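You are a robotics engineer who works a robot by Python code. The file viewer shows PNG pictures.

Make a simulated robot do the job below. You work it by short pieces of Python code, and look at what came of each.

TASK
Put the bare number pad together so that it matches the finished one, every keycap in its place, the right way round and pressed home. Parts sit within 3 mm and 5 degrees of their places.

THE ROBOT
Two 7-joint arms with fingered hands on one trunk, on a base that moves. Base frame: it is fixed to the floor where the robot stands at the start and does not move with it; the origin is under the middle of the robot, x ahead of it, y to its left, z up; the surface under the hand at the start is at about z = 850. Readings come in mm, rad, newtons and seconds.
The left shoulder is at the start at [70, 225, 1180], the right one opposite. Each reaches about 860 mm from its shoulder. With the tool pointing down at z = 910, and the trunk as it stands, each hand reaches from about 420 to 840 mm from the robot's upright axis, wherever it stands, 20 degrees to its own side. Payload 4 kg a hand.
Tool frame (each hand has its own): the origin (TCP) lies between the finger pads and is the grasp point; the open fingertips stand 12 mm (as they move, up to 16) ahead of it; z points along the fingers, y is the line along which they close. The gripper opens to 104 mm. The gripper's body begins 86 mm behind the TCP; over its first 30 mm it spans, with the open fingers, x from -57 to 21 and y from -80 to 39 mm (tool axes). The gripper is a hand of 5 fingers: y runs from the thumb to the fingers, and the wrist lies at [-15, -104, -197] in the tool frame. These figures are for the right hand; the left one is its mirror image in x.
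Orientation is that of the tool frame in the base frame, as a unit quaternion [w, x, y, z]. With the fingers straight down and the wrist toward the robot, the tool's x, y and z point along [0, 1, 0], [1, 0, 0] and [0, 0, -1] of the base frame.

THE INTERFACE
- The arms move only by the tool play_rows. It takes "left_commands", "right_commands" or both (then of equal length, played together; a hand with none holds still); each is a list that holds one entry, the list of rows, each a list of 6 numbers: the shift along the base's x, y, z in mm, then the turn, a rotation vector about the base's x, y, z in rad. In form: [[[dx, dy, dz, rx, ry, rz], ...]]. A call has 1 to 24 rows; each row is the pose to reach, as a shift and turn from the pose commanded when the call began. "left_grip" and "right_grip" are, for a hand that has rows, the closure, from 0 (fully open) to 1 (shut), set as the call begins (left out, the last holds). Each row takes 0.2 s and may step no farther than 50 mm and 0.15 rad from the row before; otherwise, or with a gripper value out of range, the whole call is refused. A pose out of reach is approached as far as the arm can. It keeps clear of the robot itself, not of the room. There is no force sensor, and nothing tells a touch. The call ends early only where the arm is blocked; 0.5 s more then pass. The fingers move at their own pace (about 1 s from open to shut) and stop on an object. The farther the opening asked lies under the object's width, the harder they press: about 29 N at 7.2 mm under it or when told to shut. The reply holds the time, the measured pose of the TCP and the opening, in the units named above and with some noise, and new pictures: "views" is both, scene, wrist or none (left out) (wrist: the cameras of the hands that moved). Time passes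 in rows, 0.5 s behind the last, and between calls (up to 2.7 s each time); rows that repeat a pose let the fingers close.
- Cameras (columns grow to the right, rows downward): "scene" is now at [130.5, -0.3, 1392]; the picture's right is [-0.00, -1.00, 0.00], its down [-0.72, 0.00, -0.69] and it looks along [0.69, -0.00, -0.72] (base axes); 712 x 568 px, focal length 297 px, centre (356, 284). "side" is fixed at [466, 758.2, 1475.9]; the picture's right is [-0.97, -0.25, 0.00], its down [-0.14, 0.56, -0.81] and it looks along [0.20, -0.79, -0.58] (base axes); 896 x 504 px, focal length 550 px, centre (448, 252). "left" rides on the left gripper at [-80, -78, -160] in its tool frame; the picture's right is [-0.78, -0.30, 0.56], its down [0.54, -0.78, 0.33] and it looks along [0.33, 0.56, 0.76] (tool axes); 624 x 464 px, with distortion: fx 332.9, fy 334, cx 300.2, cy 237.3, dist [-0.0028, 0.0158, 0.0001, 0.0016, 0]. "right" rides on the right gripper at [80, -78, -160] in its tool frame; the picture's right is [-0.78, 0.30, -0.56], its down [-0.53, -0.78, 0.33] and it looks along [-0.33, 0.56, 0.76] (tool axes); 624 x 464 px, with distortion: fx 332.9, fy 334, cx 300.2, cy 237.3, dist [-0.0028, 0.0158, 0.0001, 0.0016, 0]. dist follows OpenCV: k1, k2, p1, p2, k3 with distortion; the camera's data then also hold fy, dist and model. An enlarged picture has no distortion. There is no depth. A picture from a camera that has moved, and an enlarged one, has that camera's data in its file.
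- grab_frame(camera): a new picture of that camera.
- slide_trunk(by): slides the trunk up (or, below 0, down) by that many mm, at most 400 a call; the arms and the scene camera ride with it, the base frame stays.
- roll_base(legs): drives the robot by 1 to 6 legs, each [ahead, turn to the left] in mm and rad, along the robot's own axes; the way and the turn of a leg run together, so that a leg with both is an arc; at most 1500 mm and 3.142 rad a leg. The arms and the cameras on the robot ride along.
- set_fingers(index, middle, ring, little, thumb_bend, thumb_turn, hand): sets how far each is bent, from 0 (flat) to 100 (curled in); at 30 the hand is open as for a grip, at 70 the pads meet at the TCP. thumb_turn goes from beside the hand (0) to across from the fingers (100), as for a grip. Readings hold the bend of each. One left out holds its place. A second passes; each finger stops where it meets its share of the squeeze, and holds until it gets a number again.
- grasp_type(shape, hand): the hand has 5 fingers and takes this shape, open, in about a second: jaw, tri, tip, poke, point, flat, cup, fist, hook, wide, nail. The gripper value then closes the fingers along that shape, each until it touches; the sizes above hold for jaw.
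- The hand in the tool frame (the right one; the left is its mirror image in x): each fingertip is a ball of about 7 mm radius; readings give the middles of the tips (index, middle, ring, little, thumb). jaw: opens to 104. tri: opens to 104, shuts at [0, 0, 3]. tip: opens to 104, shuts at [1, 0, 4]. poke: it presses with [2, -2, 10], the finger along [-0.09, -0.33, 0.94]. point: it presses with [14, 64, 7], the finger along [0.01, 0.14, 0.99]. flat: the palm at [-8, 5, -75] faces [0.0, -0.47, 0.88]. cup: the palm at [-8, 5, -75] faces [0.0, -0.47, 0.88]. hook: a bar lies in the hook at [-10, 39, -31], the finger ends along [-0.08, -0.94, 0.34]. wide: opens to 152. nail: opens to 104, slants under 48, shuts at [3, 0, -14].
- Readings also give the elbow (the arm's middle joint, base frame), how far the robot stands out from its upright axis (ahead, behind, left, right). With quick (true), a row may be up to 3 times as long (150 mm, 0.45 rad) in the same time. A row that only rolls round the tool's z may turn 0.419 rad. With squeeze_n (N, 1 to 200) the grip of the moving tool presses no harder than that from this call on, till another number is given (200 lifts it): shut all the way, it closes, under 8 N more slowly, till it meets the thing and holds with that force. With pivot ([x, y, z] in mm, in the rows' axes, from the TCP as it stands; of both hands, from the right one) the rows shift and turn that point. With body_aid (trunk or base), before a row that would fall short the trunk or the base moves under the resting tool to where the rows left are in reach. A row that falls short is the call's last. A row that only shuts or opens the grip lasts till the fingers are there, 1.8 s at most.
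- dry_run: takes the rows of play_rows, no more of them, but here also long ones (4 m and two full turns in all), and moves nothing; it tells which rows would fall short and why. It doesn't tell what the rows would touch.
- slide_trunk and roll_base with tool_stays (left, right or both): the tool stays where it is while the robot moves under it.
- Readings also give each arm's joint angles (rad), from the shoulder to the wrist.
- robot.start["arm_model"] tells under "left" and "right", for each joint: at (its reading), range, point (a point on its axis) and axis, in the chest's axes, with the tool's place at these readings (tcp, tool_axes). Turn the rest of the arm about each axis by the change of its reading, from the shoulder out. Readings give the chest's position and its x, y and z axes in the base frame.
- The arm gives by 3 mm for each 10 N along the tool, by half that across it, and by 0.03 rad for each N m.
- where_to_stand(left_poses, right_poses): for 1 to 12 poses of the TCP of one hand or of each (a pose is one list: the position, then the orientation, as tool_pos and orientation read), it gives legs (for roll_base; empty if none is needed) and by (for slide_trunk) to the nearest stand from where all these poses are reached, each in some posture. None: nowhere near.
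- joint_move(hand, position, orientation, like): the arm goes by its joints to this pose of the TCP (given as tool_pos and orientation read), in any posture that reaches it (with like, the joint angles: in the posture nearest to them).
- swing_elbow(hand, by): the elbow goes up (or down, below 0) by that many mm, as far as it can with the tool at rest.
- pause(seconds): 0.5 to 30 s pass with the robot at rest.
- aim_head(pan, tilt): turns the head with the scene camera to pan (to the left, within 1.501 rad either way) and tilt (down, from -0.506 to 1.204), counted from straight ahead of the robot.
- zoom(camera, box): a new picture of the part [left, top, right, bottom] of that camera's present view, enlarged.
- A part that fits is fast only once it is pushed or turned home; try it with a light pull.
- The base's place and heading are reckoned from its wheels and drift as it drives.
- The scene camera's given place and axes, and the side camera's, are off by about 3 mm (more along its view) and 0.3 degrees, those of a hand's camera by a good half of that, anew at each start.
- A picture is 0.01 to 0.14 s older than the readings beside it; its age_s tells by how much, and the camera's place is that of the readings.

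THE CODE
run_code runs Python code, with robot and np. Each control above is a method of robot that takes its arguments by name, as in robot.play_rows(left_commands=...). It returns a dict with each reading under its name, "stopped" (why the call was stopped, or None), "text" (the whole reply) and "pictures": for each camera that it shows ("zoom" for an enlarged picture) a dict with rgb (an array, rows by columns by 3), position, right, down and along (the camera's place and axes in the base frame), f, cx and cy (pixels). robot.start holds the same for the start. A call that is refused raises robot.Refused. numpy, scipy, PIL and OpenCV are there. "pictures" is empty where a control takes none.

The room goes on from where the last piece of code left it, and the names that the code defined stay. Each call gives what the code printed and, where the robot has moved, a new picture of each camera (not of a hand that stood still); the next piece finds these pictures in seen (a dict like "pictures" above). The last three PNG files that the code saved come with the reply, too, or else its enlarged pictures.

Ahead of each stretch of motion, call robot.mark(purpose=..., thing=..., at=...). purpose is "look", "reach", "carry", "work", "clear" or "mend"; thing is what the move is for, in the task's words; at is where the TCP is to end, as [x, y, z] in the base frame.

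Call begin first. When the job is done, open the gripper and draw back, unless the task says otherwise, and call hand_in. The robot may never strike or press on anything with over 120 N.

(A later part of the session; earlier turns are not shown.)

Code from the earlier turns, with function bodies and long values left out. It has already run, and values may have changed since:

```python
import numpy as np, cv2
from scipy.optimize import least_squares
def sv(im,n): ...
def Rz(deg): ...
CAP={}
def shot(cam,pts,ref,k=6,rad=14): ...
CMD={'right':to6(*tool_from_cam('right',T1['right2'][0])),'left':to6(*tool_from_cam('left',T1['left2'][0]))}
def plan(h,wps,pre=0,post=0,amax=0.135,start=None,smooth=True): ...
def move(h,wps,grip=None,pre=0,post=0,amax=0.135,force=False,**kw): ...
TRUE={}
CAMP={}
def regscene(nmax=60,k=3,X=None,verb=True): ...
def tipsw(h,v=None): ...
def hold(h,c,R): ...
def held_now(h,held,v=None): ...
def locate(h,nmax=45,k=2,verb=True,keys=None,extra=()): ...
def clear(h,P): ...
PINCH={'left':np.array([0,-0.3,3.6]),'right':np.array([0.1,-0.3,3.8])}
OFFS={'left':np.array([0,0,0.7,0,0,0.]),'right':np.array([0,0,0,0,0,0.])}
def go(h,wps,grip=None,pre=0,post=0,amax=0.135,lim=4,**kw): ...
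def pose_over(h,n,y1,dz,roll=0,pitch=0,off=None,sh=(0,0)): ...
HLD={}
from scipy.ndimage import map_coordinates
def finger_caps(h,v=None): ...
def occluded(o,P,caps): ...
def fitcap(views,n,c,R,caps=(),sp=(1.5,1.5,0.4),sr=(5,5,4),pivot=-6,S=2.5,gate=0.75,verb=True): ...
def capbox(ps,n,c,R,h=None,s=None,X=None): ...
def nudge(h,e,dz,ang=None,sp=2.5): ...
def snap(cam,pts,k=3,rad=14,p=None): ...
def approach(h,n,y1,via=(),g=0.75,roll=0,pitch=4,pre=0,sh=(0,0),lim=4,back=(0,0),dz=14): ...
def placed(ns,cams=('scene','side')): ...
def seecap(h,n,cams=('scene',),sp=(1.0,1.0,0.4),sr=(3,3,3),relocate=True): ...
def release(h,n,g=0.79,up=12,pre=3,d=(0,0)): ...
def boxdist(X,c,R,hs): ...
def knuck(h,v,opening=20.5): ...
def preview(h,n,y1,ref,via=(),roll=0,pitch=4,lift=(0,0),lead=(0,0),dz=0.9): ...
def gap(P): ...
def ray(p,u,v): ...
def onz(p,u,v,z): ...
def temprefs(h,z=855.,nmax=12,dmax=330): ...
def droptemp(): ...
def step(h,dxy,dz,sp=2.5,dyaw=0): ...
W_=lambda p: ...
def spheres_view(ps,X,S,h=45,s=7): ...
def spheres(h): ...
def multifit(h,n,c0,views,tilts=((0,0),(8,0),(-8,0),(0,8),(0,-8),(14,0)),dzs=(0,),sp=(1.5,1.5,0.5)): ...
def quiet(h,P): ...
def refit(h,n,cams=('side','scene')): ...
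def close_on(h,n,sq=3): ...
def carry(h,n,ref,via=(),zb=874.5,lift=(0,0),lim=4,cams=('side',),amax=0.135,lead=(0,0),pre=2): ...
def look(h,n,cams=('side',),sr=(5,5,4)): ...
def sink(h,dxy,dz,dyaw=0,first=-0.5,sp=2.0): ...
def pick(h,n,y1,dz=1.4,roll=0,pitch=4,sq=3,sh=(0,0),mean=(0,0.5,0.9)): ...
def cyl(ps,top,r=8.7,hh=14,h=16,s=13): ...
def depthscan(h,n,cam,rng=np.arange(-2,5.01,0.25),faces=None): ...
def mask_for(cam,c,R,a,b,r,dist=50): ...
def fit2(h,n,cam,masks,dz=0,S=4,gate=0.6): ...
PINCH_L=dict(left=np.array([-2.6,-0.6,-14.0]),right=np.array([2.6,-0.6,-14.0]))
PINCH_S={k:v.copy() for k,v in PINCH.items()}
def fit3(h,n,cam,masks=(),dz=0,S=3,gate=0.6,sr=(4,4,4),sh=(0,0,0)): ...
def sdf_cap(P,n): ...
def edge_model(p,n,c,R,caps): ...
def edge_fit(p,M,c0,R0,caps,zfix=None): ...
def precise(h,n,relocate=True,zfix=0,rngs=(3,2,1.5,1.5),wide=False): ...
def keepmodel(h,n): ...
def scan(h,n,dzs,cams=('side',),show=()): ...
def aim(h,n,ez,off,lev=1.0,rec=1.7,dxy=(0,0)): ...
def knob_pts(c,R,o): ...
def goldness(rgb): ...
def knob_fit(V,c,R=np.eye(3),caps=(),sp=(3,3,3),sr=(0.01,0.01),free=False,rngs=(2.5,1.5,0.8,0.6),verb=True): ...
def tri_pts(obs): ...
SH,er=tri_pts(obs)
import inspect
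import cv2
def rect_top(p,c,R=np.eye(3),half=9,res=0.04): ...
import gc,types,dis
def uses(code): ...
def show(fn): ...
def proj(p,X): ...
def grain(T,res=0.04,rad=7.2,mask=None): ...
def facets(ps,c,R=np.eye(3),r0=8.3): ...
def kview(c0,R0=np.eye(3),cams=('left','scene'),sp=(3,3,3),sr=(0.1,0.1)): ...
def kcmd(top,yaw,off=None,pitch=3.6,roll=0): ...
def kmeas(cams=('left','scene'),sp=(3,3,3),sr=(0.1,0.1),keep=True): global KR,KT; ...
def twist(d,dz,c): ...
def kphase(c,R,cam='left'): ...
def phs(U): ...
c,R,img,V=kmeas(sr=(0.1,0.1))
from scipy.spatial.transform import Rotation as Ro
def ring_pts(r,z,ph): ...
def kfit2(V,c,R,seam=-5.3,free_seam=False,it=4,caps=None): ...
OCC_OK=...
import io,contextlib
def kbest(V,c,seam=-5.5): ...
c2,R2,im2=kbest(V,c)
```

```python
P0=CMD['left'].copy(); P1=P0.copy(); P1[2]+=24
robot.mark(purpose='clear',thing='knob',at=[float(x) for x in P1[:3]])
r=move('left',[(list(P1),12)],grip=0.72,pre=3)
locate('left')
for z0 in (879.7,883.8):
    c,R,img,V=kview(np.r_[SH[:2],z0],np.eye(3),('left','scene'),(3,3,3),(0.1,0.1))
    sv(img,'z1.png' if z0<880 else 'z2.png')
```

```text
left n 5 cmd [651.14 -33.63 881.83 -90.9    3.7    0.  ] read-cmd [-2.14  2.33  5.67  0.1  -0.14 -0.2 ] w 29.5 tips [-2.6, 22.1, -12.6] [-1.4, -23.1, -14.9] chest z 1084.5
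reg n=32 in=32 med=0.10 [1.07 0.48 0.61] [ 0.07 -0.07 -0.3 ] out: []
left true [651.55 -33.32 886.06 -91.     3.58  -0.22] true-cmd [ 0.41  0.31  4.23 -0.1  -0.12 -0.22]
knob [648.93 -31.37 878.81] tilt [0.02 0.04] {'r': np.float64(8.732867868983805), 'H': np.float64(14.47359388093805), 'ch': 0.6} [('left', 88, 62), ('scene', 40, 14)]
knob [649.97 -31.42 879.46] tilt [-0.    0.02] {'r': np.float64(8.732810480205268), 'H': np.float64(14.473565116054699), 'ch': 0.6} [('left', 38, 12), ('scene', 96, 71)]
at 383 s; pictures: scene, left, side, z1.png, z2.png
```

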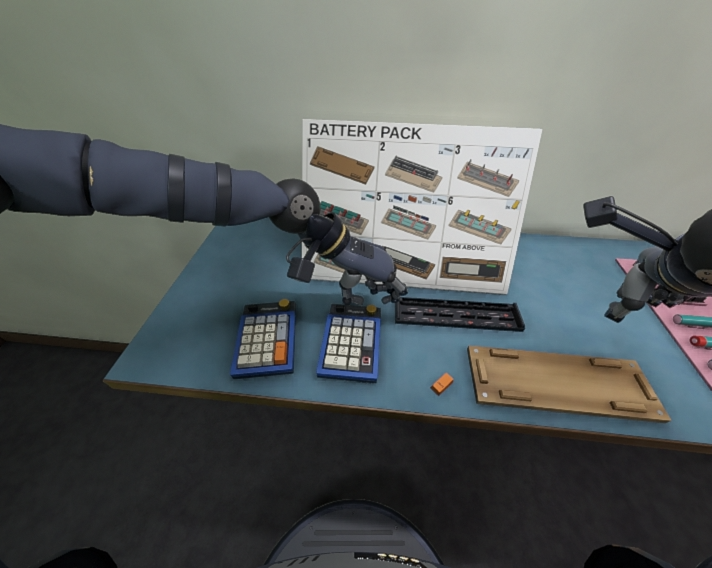

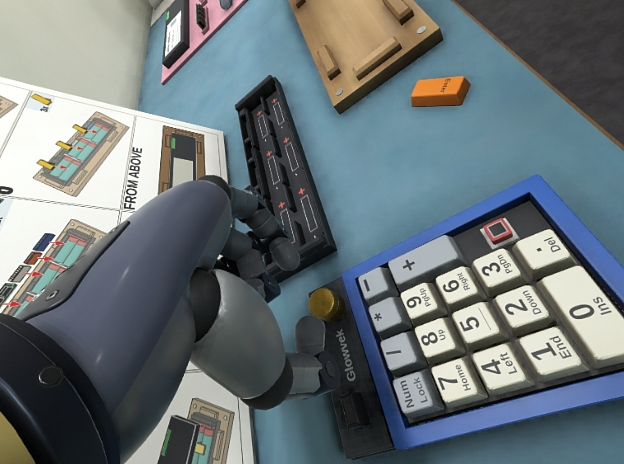

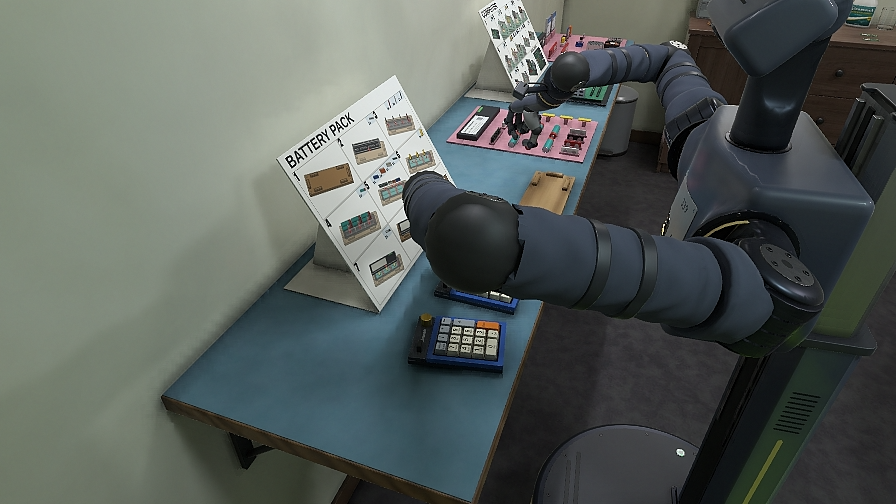

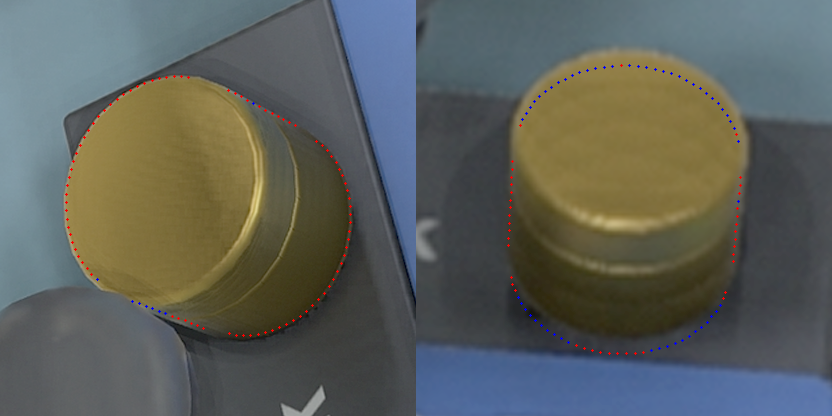

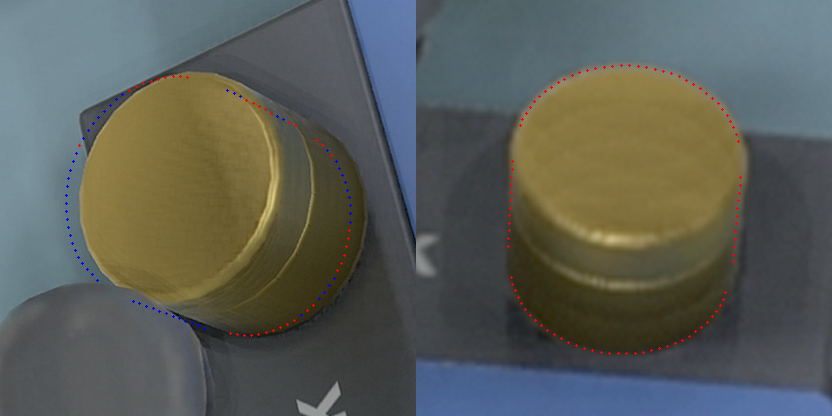

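```python
regscene()
c,R,img,V=kview(np.r_[SH[:2],879.5],np.eye(3),('left','scene'),(3,3,3),(0.1,0.1)); print('phase',kphase(c,R))
KNOB=c.copy()
P0=CMD['left'].copy()
w=[([P0[0]-5,P0[1]+15,P0[2]+28,-91,3.7,0],20),([595,320,935,-92,3,0],45)]
P=plan('left',w); print(len(P),quiet('left',P),clear('left',P))
if quiet('left',P)=='ok' and abs(c[2]-879.5)<1:
    robot.mark(purpose='clear',thing='knob',at=[595,320,935])
    r=go('left',w,grip=0.0)
    locate('left'); regscene()
sv(img,'z1.png')
```

```text
reg n=54 in=53 med=0.04 [-1.12 -2.29  2.19] [-0.2   0.21 -0.07] out: ['P65']
knob [648.79 -31.09 879.36] tilt [0.   0.05] {'r': np.float64(8.732793540969485), 'H': np.float64(14.473561686211244), 'ch': 0.6} [('left', 86, 60), ('scene', 96, 58)]
phase (np.float64(4.360762588671622), np.float64(0.29304554865234195))
10 ok {'poster': (73, 'pip4', 0), 'wall': (245, 'mcp4', 0), 'table': (25, 'tknuck', 0)}
left n 10 cmd [595. 320. 935. -92.   3.   0.] read-cmd [-2.3   0.4   2.    0.4   0.1  -0.19] w 92.9 tips [0.1, 59.1, 2.1] [-0.1, -59.4, 2.5] chest z 1084.2
reg n=39 in=37 med=0.06 [ 2.27 -0.97  0.36] [-0.02 -0.02 -0.25] out: ['F/', 'K5']
left true [596.11 319.25 935.97 -91.83   3.04  -0.09] true-cmd [ 1.11 -0.75  0.97  0.17  0.04 -0.09]
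reg n=60 in=60 med=0.04 [-1.03 -2.35  2.23] [-0.19  0.21 -0.07] out: []
at 391 s; pictures: scene, left, side, z1.png
```

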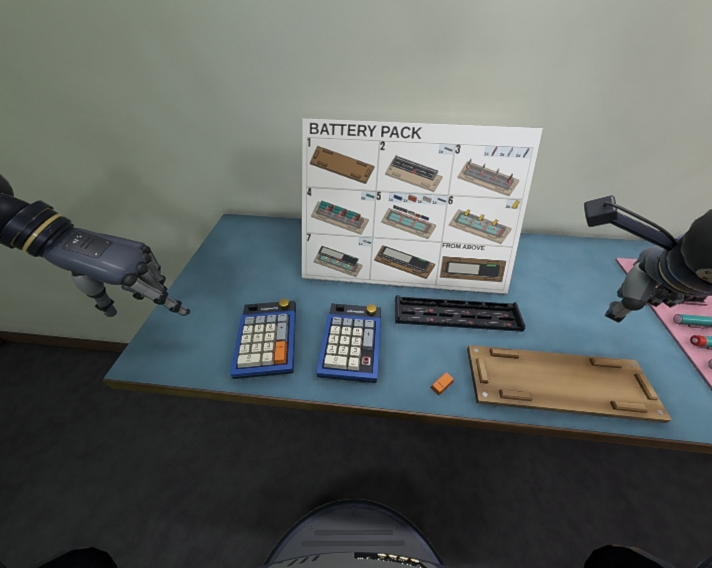

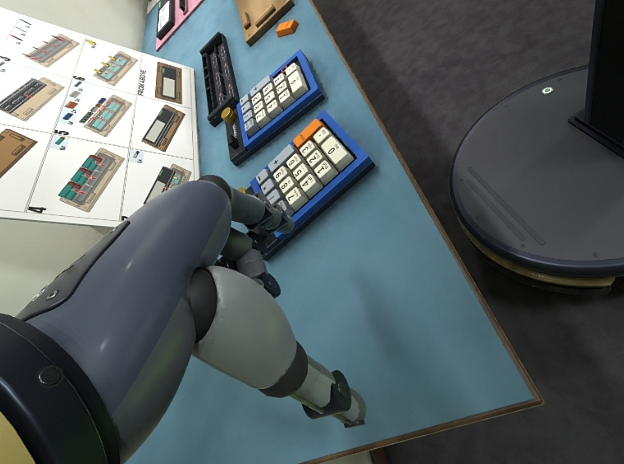

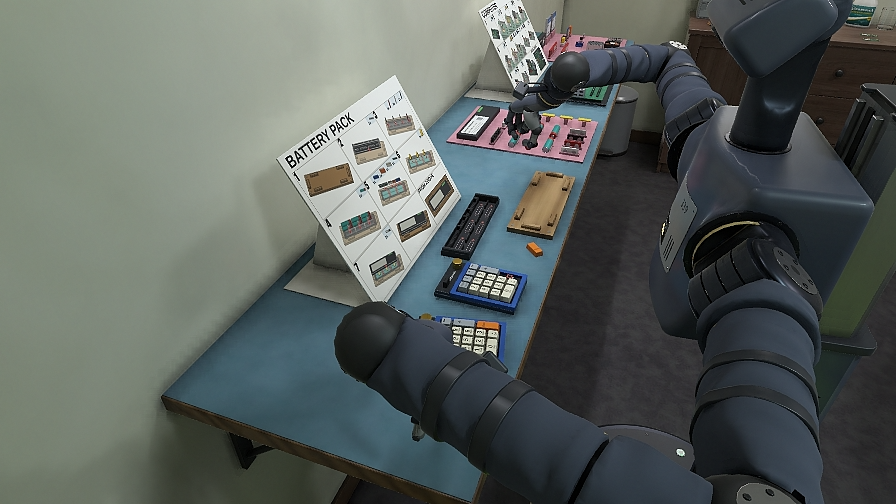

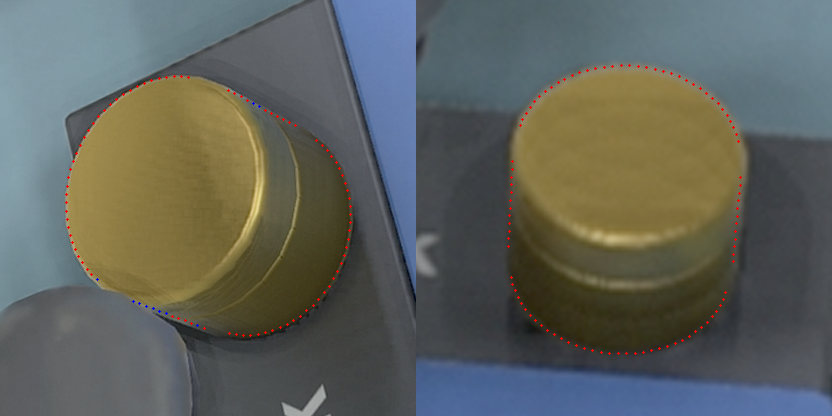

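```python
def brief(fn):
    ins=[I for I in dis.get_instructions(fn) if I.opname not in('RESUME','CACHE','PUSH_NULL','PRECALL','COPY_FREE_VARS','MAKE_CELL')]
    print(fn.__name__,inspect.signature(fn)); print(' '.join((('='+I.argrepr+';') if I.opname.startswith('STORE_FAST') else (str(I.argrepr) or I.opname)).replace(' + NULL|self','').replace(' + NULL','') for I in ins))
for fn in (approach,pick,carry): brief(fn); print()
print(CAP['E'],PINCH_L['right'],PINCH_S['right'],CMD['right'],OFFS['right'])
```

```text
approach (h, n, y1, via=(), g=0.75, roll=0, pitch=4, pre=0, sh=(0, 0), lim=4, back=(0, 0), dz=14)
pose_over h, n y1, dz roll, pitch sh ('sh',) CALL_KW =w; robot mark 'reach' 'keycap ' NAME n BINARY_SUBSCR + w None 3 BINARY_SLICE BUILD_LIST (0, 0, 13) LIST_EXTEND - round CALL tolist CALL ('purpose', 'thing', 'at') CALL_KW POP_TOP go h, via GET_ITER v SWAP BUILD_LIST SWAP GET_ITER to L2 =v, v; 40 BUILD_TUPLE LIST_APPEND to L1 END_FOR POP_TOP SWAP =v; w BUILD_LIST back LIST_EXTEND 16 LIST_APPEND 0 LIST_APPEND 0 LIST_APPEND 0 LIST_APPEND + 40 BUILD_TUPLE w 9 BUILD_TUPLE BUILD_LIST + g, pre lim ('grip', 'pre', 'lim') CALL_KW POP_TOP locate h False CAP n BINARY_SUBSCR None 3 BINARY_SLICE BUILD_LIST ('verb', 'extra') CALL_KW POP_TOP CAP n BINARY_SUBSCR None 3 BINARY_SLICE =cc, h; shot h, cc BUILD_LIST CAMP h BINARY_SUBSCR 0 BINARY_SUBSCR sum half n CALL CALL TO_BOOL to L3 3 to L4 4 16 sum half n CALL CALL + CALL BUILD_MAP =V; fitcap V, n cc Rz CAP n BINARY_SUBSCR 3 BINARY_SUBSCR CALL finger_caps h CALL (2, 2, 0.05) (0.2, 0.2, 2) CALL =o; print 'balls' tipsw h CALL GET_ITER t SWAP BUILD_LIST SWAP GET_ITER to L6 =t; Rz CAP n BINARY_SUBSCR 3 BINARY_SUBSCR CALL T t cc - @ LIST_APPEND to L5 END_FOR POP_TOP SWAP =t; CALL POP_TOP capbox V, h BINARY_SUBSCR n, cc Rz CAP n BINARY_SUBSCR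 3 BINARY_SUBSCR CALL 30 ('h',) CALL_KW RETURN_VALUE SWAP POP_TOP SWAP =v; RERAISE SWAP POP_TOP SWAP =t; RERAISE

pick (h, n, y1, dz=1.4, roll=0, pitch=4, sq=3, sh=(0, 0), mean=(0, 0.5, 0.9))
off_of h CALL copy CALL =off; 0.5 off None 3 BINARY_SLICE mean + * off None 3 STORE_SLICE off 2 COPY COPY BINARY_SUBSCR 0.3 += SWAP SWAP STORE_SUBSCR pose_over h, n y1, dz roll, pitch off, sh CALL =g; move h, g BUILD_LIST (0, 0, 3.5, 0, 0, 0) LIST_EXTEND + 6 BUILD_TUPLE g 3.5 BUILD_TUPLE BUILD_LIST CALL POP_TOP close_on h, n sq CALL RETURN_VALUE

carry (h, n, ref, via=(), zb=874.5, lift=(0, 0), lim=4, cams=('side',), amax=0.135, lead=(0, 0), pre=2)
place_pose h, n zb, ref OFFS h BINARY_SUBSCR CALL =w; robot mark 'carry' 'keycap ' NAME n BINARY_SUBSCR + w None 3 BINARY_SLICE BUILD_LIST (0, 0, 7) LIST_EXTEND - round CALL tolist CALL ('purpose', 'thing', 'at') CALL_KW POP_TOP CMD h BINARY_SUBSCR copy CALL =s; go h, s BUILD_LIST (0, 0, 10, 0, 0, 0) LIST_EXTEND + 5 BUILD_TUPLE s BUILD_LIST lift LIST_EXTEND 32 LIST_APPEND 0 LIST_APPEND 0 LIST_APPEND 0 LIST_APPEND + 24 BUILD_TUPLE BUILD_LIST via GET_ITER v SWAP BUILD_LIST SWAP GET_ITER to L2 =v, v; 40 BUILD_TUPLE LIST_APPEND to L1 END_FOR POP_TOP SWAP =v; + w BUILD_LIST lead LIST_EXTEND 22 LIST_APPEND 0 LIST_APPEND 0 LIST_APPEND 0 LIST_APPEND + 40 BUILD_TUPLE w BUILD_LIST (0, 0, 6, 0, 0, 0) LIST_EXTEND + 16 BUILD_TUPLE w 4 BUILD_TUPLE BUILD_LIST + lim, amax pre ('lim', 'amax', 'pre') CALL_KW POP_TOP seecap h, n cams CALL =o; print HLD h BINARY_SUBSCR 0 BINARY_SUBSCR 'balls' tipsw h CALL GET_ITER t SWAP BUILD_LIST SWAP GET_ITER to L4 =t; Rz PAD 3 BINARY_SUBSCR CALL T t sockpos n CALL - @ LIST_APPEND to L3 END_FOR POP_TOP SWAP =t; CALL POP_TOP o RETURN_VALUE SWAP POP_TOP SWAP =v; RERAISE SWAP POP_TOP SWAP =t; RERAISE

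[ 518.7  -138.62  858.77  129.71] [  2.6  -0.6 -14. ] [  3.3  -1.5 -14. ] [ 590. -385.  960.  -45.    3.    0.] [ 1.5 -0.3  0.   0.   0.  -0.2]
at 391 s; pictures: none, as the robot has not moved
```

```python
PINCH['right']=PINCH_L['right'].copy()
wv=pose_over('right','E',-50.3,14,0,1.5)
w=[([600,-250,925,-50,2,0],40),(wv+[8,-10,16,0,0,0],40),(wv,9)]
P=plan('right',w); print(wv,len(P),quiet('right',P),clear('right',P))
g_,w_,P2=preview('right','E',-50.3,-186,[[530,-125,900,-70,2,0]],0,1.5,(0,0),(0,0),2.7)
print(g_,w_,len(P2)); print(np.round(P2,0))
```

```text
[ 515.82 -140.72  858.79  -50.3     1.5     0.2 ] 11 ok {'poster': (112, 'dip', 2), 'wall': (276, 'pip', 0), 'table': (-10, 'tknuck', 10)}
[ 517.32 -141.02  847.49  -50.3     1.5     0.  ] [ 549.75  -16.73  874.72 -186.09    1.5    -0.  ] 25
[[ 517. -141.  857.  -50.    2.    0.]
 [ 517. -141.  879.  -50.    2.    0.]
 [ 522. -136.  886.  -57.    2.    0.]
 [ 526. -130.  893.  -63.    2.    0.]
 [ 530. -125.  900.  -70.    2.    0.]
 [ 531. -118.  900.  -77.    2.   -0.]
 [ 532. -111.  900.  -85.    2.   -0.]
 [ 534. -105.  899.  -92.    2.   -0.]
 [ 535.  -98.  899.  -99.    2.   -0.]
 [ 536.  -91.  899. -106.    2.   -0.]
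 [ 537.  -84.  899. -114.    2.   -0.]
 [ 539.  -78.  899. -121.    2.   -0.]
 [ 540.  -71.  898. -128.    2.   -0.]
 [ 541.  -64.  898. -135.    2.   -0.]
 [ 542.  -57.  898. -143.    2.   -0.]
 [ 544.  -51.  898. -150.    2.   -0.]
 [ 545.  -44.  898. -157.    2.   -0.]
 [ 546.  -37.  897. -164.    2.   -0.]
 [ 547.  -30.  897. -172.    2.   -0.]
 [ 549.  -23.  897. -179.    2.   -0.]
 [ 550.  -17.  897. -186.    1.   -0.]
 [ 550.  -17.  880. -186.    1.   -0.]
 [ 550.  -17.  875. -186.    1.   -0.]
 [ 550.  -17.  871. -186.    1.   -0.]
 [ 550.  -17.  867. -186.    1.   -0.]]
at 393 s; pictures: scene, side
```

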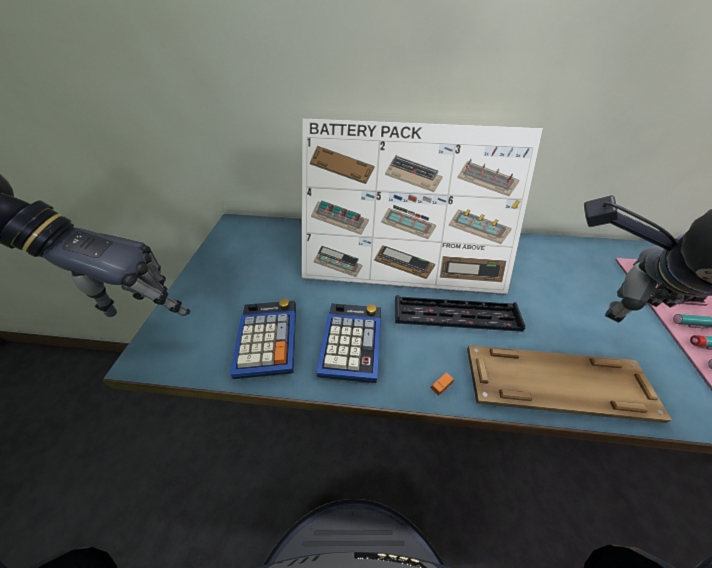

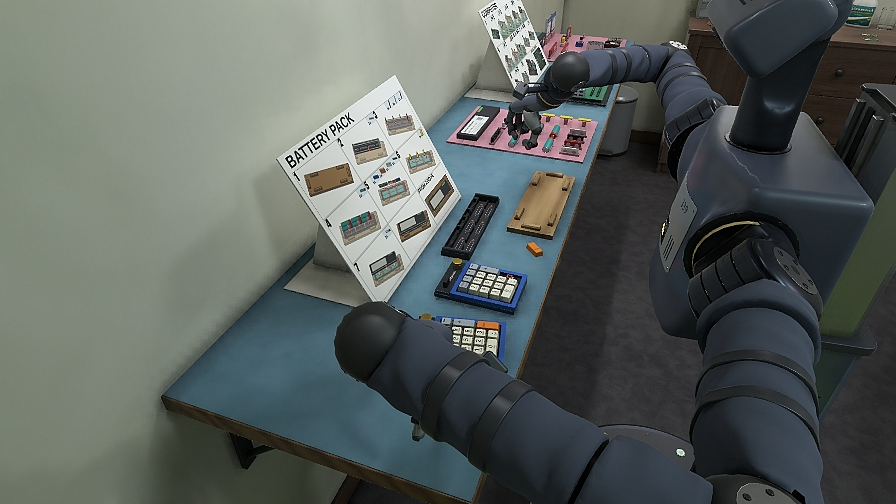

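```python
im=approach('right','E',-50.3,via=[np.array([600,-250,925,-50,2,0.])],g=0.57,roll=0,pitch=1.5,back=(8,-10))
sv(im,'z1.png')
print(CAP['E'],TRUE['right']-CMD['right'])
```

```text
right n 11 cmd [ 515.82 -140.72  858.79  -50.3     1.5     0.2 ] read-cmd [-0.92  0.62  0.81  0.07 -0.12 -0.09] w 44.8 tips [1.3, 29.2, -14.1] [0.6, -29.6, -15.3] chest z 1083.8
right true [ 516.75 -140.62  859.11  -50.23    1.37    0.05] true-cmd [ 0.93  0.1   0.32  0.07 -0.13 -0.15]
fit E d [ 0.25  0.37 -0.    0.01  0.01 -0.87] views [('right', 0.79, 97, 96)]
balls [array([-29.14,   1.46,  15.13]), array([29.67,  2.23, 14.92])]
[ 518.7  -138.62  858.77  129.71] [ 0.93  0.1   0.32  0.07 -0.13 -0.15]
at 401 s; pictures: scene, right, side, z1.png
```

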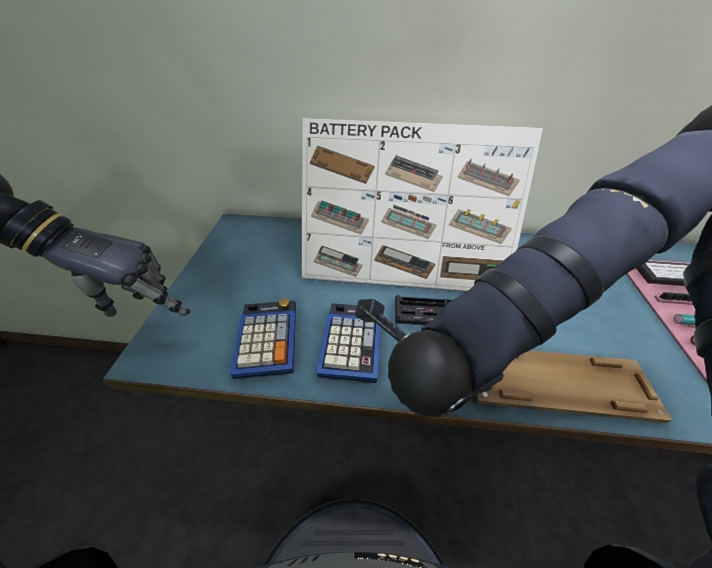

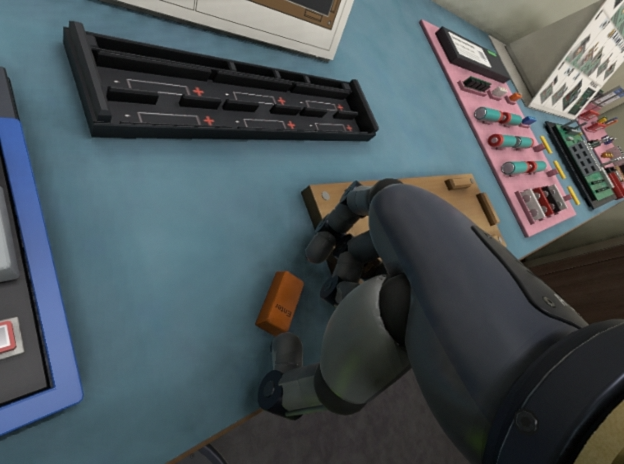

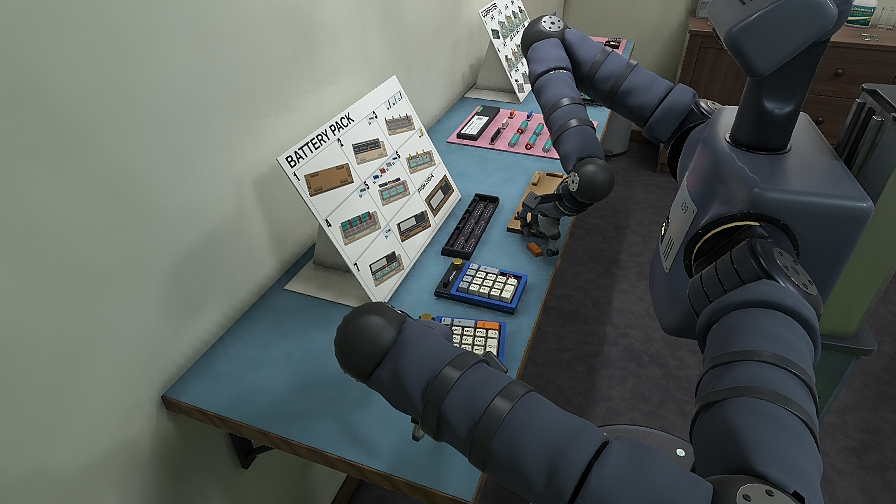

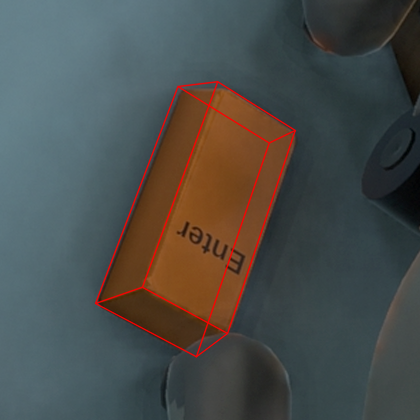

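```python
CAP['E']=np.array([518.9,-138.35,858.77,129.0])
res=pick('right','E',-51.0,dz=2.5,roll=0,pitch=1.0,sq=3,mean=(1.2,-0.3,0.6))
print(type(res))
try: keepmodel('right','E')
except Exception as e: print('keep',e)
im=res if isinstance(res,np.ndarray) else res[0]
sv(im,'z1.png')
print(HLD['right'],tipsw('right'))
```

```text
right n 3 cmd [ 516.35 -140.54  846.52  -51.07    1.13    0.15] read-cmd [-1.05  1.64  2.38  0.34  0.21 -0.14] w 44.8 tips [1.3, 29.2, -14.1] [0.6, -29.6, -15.3] chest z 1084.4
right n 1 cmd [ 516.35 -140.54  846.52  -51.07    1.13    0.15] read-cmd [-1.05  1.64  2.78  0.34  0.21 -0.14] w 29.6 tips [1.8, 22.0, -12.7] [2.0, -24.1, -14.7] chest z 1084.4
right true [ 517.56 -140.06  846.6   -50.73    1.41    0.03] true-cmd [ 1.21  0.48  0.08  0.35  0.28 -0.12]
no view of E
balls [array([-22.16,   0.22,   1.07]), array([23.97,  0.24,  1.94])]
held [  2.13  -0.18 -12.17]
<class 'numpy.ndarray'>
model 144 59
(array([  2.13,  -0.18, -12.17]), array([[ 0.  , -1.  ,  0.  ],
       [-1.  , -0.  ,  0.02],
       [-0.02, -0.  , -1.  ]])) [array([ 532.67, -155.71,  859.84]), array([ 503.62, -119.87,  860.71])]
at 411 s; pictures: scene, right, side, z1.png
```

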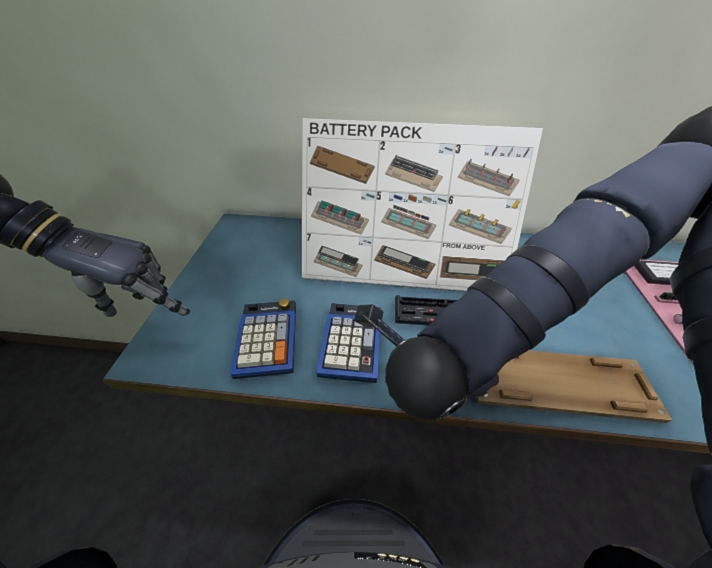

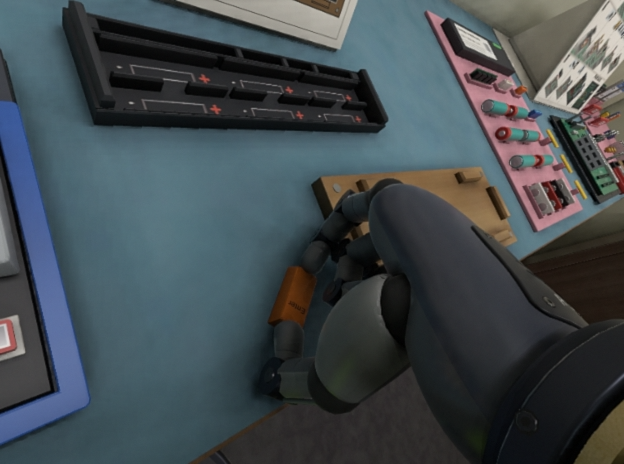

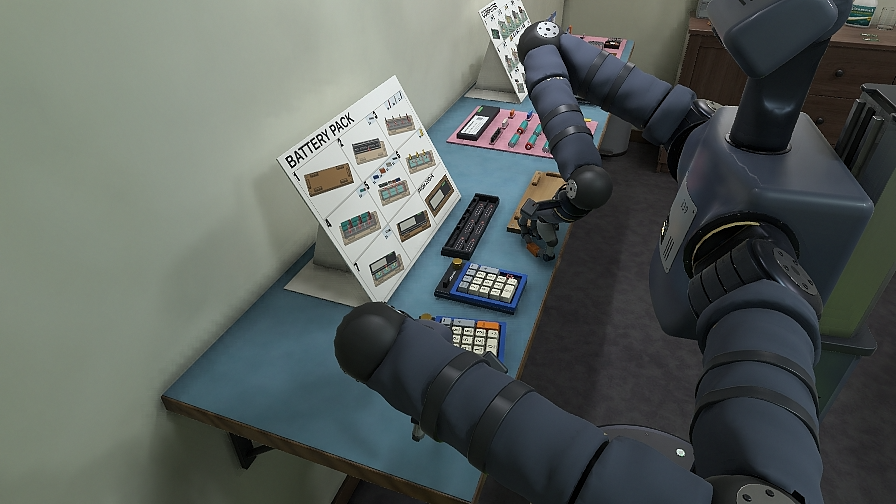

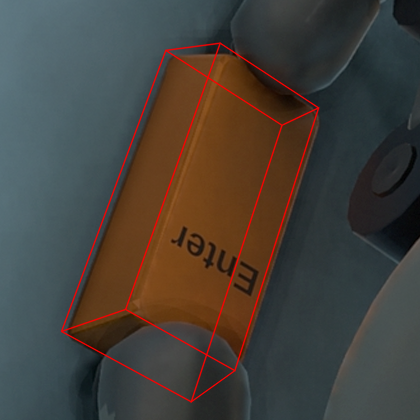

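```python
for fn in (close_on,look,fit2,fit3,keepmodel,precise,seecap,step,sink,aim,hold,held_now): brief(fn); print()
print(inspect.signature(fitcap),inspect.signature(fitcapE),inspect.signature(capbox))
```

```text
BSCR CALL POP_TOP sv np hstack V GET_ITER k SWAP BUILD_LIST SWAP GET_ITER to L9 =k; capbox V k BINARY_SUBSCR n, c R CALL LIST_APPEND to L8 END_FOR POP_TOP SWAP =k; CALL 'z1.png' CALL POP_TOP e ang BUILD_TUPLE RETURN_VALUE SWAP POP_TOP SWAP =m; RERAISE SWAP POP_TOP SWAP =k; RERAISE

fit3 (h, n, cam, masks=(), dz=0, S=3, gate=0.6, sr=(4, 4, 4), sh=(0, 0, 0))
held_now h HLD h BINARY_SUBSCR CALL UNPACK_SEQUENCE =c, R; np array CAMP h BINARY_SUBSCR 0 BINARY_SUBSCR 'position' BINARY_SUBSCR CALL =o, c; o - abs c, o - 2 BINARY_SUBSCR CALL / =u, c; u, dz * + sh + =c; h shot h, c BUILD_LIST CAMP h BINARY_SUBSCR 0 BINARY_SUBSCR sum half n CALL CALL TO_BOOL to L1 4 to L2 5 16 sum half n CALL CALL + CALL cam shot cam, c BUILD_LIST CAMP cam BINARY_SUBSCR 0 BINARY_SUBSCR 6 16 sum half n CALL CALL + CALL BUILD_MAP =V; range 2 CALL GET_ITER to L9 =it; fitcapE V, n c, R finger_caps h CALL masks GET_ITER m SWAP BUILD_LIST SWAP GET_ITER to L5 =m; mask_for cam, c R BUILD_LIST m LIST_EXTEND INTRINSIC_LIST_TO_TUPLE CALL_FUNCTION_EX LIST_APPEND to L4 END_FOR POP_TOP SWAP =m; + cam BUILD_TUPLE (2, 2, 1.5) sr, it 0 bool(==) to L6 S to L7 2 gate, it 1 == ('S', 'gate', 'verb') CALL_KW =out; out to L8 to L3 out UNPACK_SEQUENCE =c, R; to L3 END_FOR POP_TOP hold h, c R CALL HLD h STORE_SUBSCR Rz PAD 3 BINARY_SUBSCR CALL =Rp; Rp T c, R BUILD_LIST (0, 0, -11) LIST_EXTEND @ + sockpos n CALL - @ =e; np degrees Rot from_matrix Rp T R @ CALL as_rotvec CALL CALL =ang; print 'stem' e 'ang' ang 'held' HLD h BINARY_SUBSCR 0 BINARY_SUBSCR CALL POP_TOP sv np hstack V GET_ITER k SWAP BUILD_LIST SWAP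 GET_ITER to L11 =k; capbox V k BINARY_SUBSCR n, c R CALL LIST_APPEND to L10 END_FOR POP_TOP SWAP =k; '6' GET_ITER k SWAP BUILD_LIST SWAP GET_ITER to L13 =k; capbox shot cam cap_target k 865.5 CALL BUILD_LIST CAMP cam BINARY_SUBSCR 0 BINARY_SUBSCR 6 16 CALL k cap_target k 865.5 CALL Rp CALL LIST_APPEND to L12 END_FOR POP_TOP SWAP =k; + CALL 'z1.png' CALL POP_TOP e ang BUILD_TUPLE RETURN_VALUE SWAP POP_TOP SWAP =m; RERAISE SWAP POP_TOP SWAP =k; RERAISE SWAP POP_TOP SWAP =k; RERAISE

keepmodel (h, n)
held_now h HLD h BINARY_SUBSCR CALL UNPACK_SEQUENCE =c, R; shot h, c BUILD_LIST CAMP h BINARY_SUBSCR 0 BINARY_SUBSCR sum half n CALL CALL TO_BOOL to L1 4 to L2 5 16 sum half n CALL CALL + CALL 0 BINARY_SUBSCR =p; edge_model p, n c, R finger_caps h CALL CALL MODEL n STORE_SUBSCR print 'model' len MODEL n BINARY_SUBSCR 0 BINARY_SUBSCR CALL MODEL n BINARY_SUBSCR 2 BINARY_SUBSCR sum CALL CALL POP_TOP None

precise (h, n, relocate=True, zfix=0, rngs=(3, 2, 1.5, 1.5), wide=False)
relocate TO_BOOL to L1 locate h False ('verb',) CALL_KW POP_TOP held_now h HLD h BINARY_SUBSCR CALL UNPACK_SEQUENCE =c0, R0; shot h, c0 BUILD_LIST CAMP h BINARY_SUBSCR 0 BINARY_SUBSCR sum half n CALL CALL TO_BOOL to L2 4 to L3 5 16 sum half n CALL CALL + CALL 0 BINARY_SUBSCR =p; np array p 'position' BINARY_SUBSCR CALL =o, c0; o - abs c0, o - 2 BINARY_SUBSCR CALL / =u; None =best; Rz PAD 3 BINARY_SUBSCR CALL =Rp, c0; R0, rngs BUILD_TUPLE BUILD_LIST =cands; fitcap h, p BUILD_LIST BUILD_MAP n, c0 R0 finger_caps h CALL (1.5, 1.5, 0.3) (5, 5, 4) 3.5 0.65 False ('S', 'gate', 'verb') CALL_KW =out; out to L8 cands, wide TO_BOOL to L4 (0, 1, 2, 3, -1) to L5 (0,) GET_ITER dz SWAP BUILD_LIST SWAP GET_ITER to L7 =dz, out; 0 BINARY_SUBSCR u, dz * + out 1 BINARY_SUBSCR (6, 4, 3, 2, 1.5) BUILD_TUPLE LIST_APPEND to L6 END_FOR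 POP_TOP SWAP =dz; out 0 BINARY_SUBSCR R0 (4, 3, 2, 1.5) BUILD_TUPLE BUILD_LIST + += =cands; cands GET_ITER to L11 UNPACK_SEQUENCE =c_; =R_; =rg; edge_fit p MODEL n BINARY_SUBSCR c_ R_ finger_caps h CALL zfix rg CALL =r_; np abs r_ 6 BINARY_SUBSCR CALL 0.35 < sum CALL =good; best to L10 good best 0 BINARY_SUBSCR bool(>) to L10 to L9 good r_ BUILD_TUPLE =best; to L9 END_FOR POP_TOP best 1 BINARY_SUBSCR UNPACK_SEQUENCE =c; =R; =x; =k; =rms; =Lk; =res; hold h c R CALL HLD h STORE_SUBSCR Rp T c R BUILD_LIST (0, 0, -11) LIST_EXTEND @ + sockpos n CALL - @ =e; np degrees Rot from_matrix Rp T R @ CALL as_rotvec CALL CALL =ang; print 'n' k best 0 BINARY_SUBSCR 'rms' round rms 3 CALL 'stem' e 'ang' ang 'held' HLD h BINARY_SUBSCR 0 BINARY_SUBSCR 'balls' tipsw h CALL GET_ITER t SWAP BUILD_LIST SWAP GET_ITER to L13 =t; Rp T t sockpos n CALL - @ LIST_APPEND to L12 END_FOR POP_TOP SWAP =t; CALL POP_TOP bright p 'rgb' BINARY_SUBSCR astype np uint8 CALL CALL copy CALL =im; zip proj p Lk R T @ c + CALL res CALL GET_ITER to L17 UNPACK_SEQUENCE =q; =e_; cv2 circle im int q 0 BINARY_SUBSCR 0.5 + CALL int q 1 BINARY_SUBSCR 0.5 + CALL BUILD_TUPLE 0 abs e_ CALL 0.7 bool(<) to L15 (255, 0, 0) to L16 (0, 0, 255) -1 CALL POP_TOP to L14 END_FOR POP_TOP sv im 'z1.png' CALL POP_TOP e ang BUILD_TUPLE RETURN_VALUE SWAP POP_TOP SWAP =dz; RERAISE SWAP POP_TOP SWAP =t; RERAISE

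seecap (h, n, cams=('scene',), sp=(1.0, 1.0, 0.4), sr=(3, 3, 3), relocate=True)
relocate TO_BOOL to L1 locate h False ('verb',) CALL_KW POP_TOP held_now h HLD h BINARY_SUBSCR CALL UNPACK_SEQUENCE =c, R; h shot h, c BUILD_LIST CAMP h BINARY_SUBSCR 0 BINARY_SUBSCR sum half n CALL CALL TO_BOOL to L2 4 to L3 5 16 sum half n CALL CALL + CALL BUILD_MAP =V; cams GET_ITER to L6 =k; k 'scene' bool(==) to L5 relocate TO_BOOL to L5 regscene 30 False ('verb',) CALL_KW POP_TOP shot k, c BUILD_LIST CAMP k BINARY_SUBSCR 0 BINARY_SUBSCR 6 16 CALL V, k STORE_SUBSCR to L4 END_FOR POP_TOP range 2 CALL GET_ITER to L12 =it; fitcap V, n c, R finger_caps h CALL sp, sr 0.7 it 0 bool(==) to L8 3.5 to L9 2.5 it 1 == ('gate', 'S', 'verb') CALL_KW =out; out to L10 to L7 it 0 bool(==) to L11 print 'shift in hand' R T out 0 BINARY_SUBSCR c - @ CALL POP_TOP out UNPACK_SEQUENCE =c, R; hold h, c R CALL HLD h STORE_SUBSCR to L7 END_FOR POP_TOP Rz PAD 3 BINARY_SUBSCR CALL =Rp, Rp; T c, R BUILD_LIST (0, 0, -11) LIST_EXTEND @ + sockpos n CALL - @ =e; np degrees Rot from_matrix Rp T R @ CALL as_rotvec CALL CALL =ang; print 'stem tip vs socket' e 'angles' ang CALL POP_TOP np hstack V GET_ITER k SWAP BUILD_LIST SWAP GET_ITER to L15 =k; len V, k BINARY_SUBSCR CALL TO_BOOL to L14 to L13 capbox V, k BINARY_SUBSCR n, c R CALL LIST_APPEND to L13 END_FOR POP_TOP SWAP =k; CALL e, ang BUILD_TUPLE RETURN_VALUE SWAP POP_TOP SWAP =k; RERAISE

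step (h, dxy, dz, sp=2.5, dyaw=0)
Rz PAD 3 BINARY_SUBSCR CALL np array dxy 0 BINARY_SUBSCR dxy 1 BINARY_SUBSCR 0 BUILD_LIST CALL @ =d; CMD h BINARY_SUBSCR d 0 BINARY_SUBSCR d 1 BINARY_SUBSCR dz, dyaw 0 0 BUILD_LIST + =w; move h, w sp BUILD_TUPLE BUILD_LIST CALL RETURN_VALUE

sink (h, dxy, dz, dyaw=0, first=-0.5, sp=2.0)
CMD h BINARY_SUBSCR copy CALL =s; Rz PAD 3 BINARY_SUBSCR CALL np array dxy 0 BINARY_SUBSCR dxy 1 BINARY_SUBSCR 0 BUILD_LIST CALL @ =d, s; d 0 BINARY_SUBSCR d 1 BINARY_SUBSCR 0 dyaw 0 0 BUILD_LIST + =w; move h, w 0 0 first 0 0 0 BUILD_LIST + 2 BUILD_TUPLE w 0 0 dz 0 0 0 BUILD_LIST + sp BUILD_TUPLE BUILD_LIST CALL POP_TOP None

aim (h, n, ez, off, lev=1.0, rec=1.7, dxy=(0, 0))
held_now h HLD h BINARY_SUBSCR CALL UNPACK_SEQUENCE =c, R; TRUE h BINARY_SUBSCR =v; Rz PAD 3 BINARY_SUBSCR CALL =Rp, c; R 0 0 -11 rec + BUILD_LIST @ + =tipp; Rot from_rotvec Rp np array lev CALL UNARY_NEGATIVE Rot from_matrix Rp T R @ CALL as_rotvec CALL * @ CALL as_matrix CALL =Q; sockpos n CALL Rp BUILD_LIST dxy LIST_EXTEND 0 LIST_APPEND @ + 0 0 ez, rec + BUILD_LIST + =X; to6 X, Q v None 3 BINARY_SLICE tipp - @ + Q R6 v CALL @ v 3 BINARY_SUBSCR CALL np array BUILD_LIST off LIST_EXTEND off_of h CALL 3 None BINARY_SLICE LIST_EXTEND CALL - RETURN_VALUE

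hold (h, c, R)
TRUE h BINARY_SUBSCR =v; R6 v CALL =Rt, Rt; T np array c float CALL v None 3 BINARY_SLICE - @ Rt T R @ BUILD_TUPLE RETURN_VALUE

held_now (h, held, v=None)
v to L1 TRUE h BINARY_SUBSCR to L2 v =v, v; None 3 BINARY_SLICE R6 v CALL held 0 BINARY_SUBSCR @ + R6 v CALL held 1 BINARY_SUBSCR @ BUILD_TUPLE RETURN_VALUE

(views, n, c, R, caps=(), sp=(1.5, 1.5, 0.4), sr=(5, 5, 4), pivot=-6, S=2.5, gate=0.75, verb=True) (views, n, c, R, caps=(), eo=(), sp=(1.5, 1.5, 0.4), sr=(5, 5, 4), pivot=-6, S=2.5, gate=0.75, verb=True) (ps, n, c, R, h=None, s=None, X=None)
at 411 s; pictures: none, as the robot has not moved
```

```python
cE=CAP['E'][:3].copy(); RE=Rz(CAP['E'][3])
V={'right':shot('right',[cE],CAMP['right'][0],4,26)}
best=None
for sh_ in (1.0,0.6,1.4):
    o=fitcap(V,'E',cE+RE@[sh_,0,0],RE,finger_caps('right'),(2,2,0.1),(1,1,2),S=3,gate=0.55)
    if o: best=o; break
if best:
    c,R=best
    o=fitcap(V,'E',c,R,finger_caps('right'),(2,2,0.1),(1,1,2),S=2,gate=0.55)
    if o: c,R=o
else: c,R=cE+RE@[1,0,0],RE
print(RE.T@(c-cE))
Vs=shot('side',[c],CAMP['side'][0],6,26)
sv(np.hstack([capbox(V['right'],'E',c,R),capbox(Vs,'E',c,R)]),'z1.png')
```

```text
no view of E
no view of E
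no view of E
[1. 0. 0.]
at 415 s; pictures: z1.png
```

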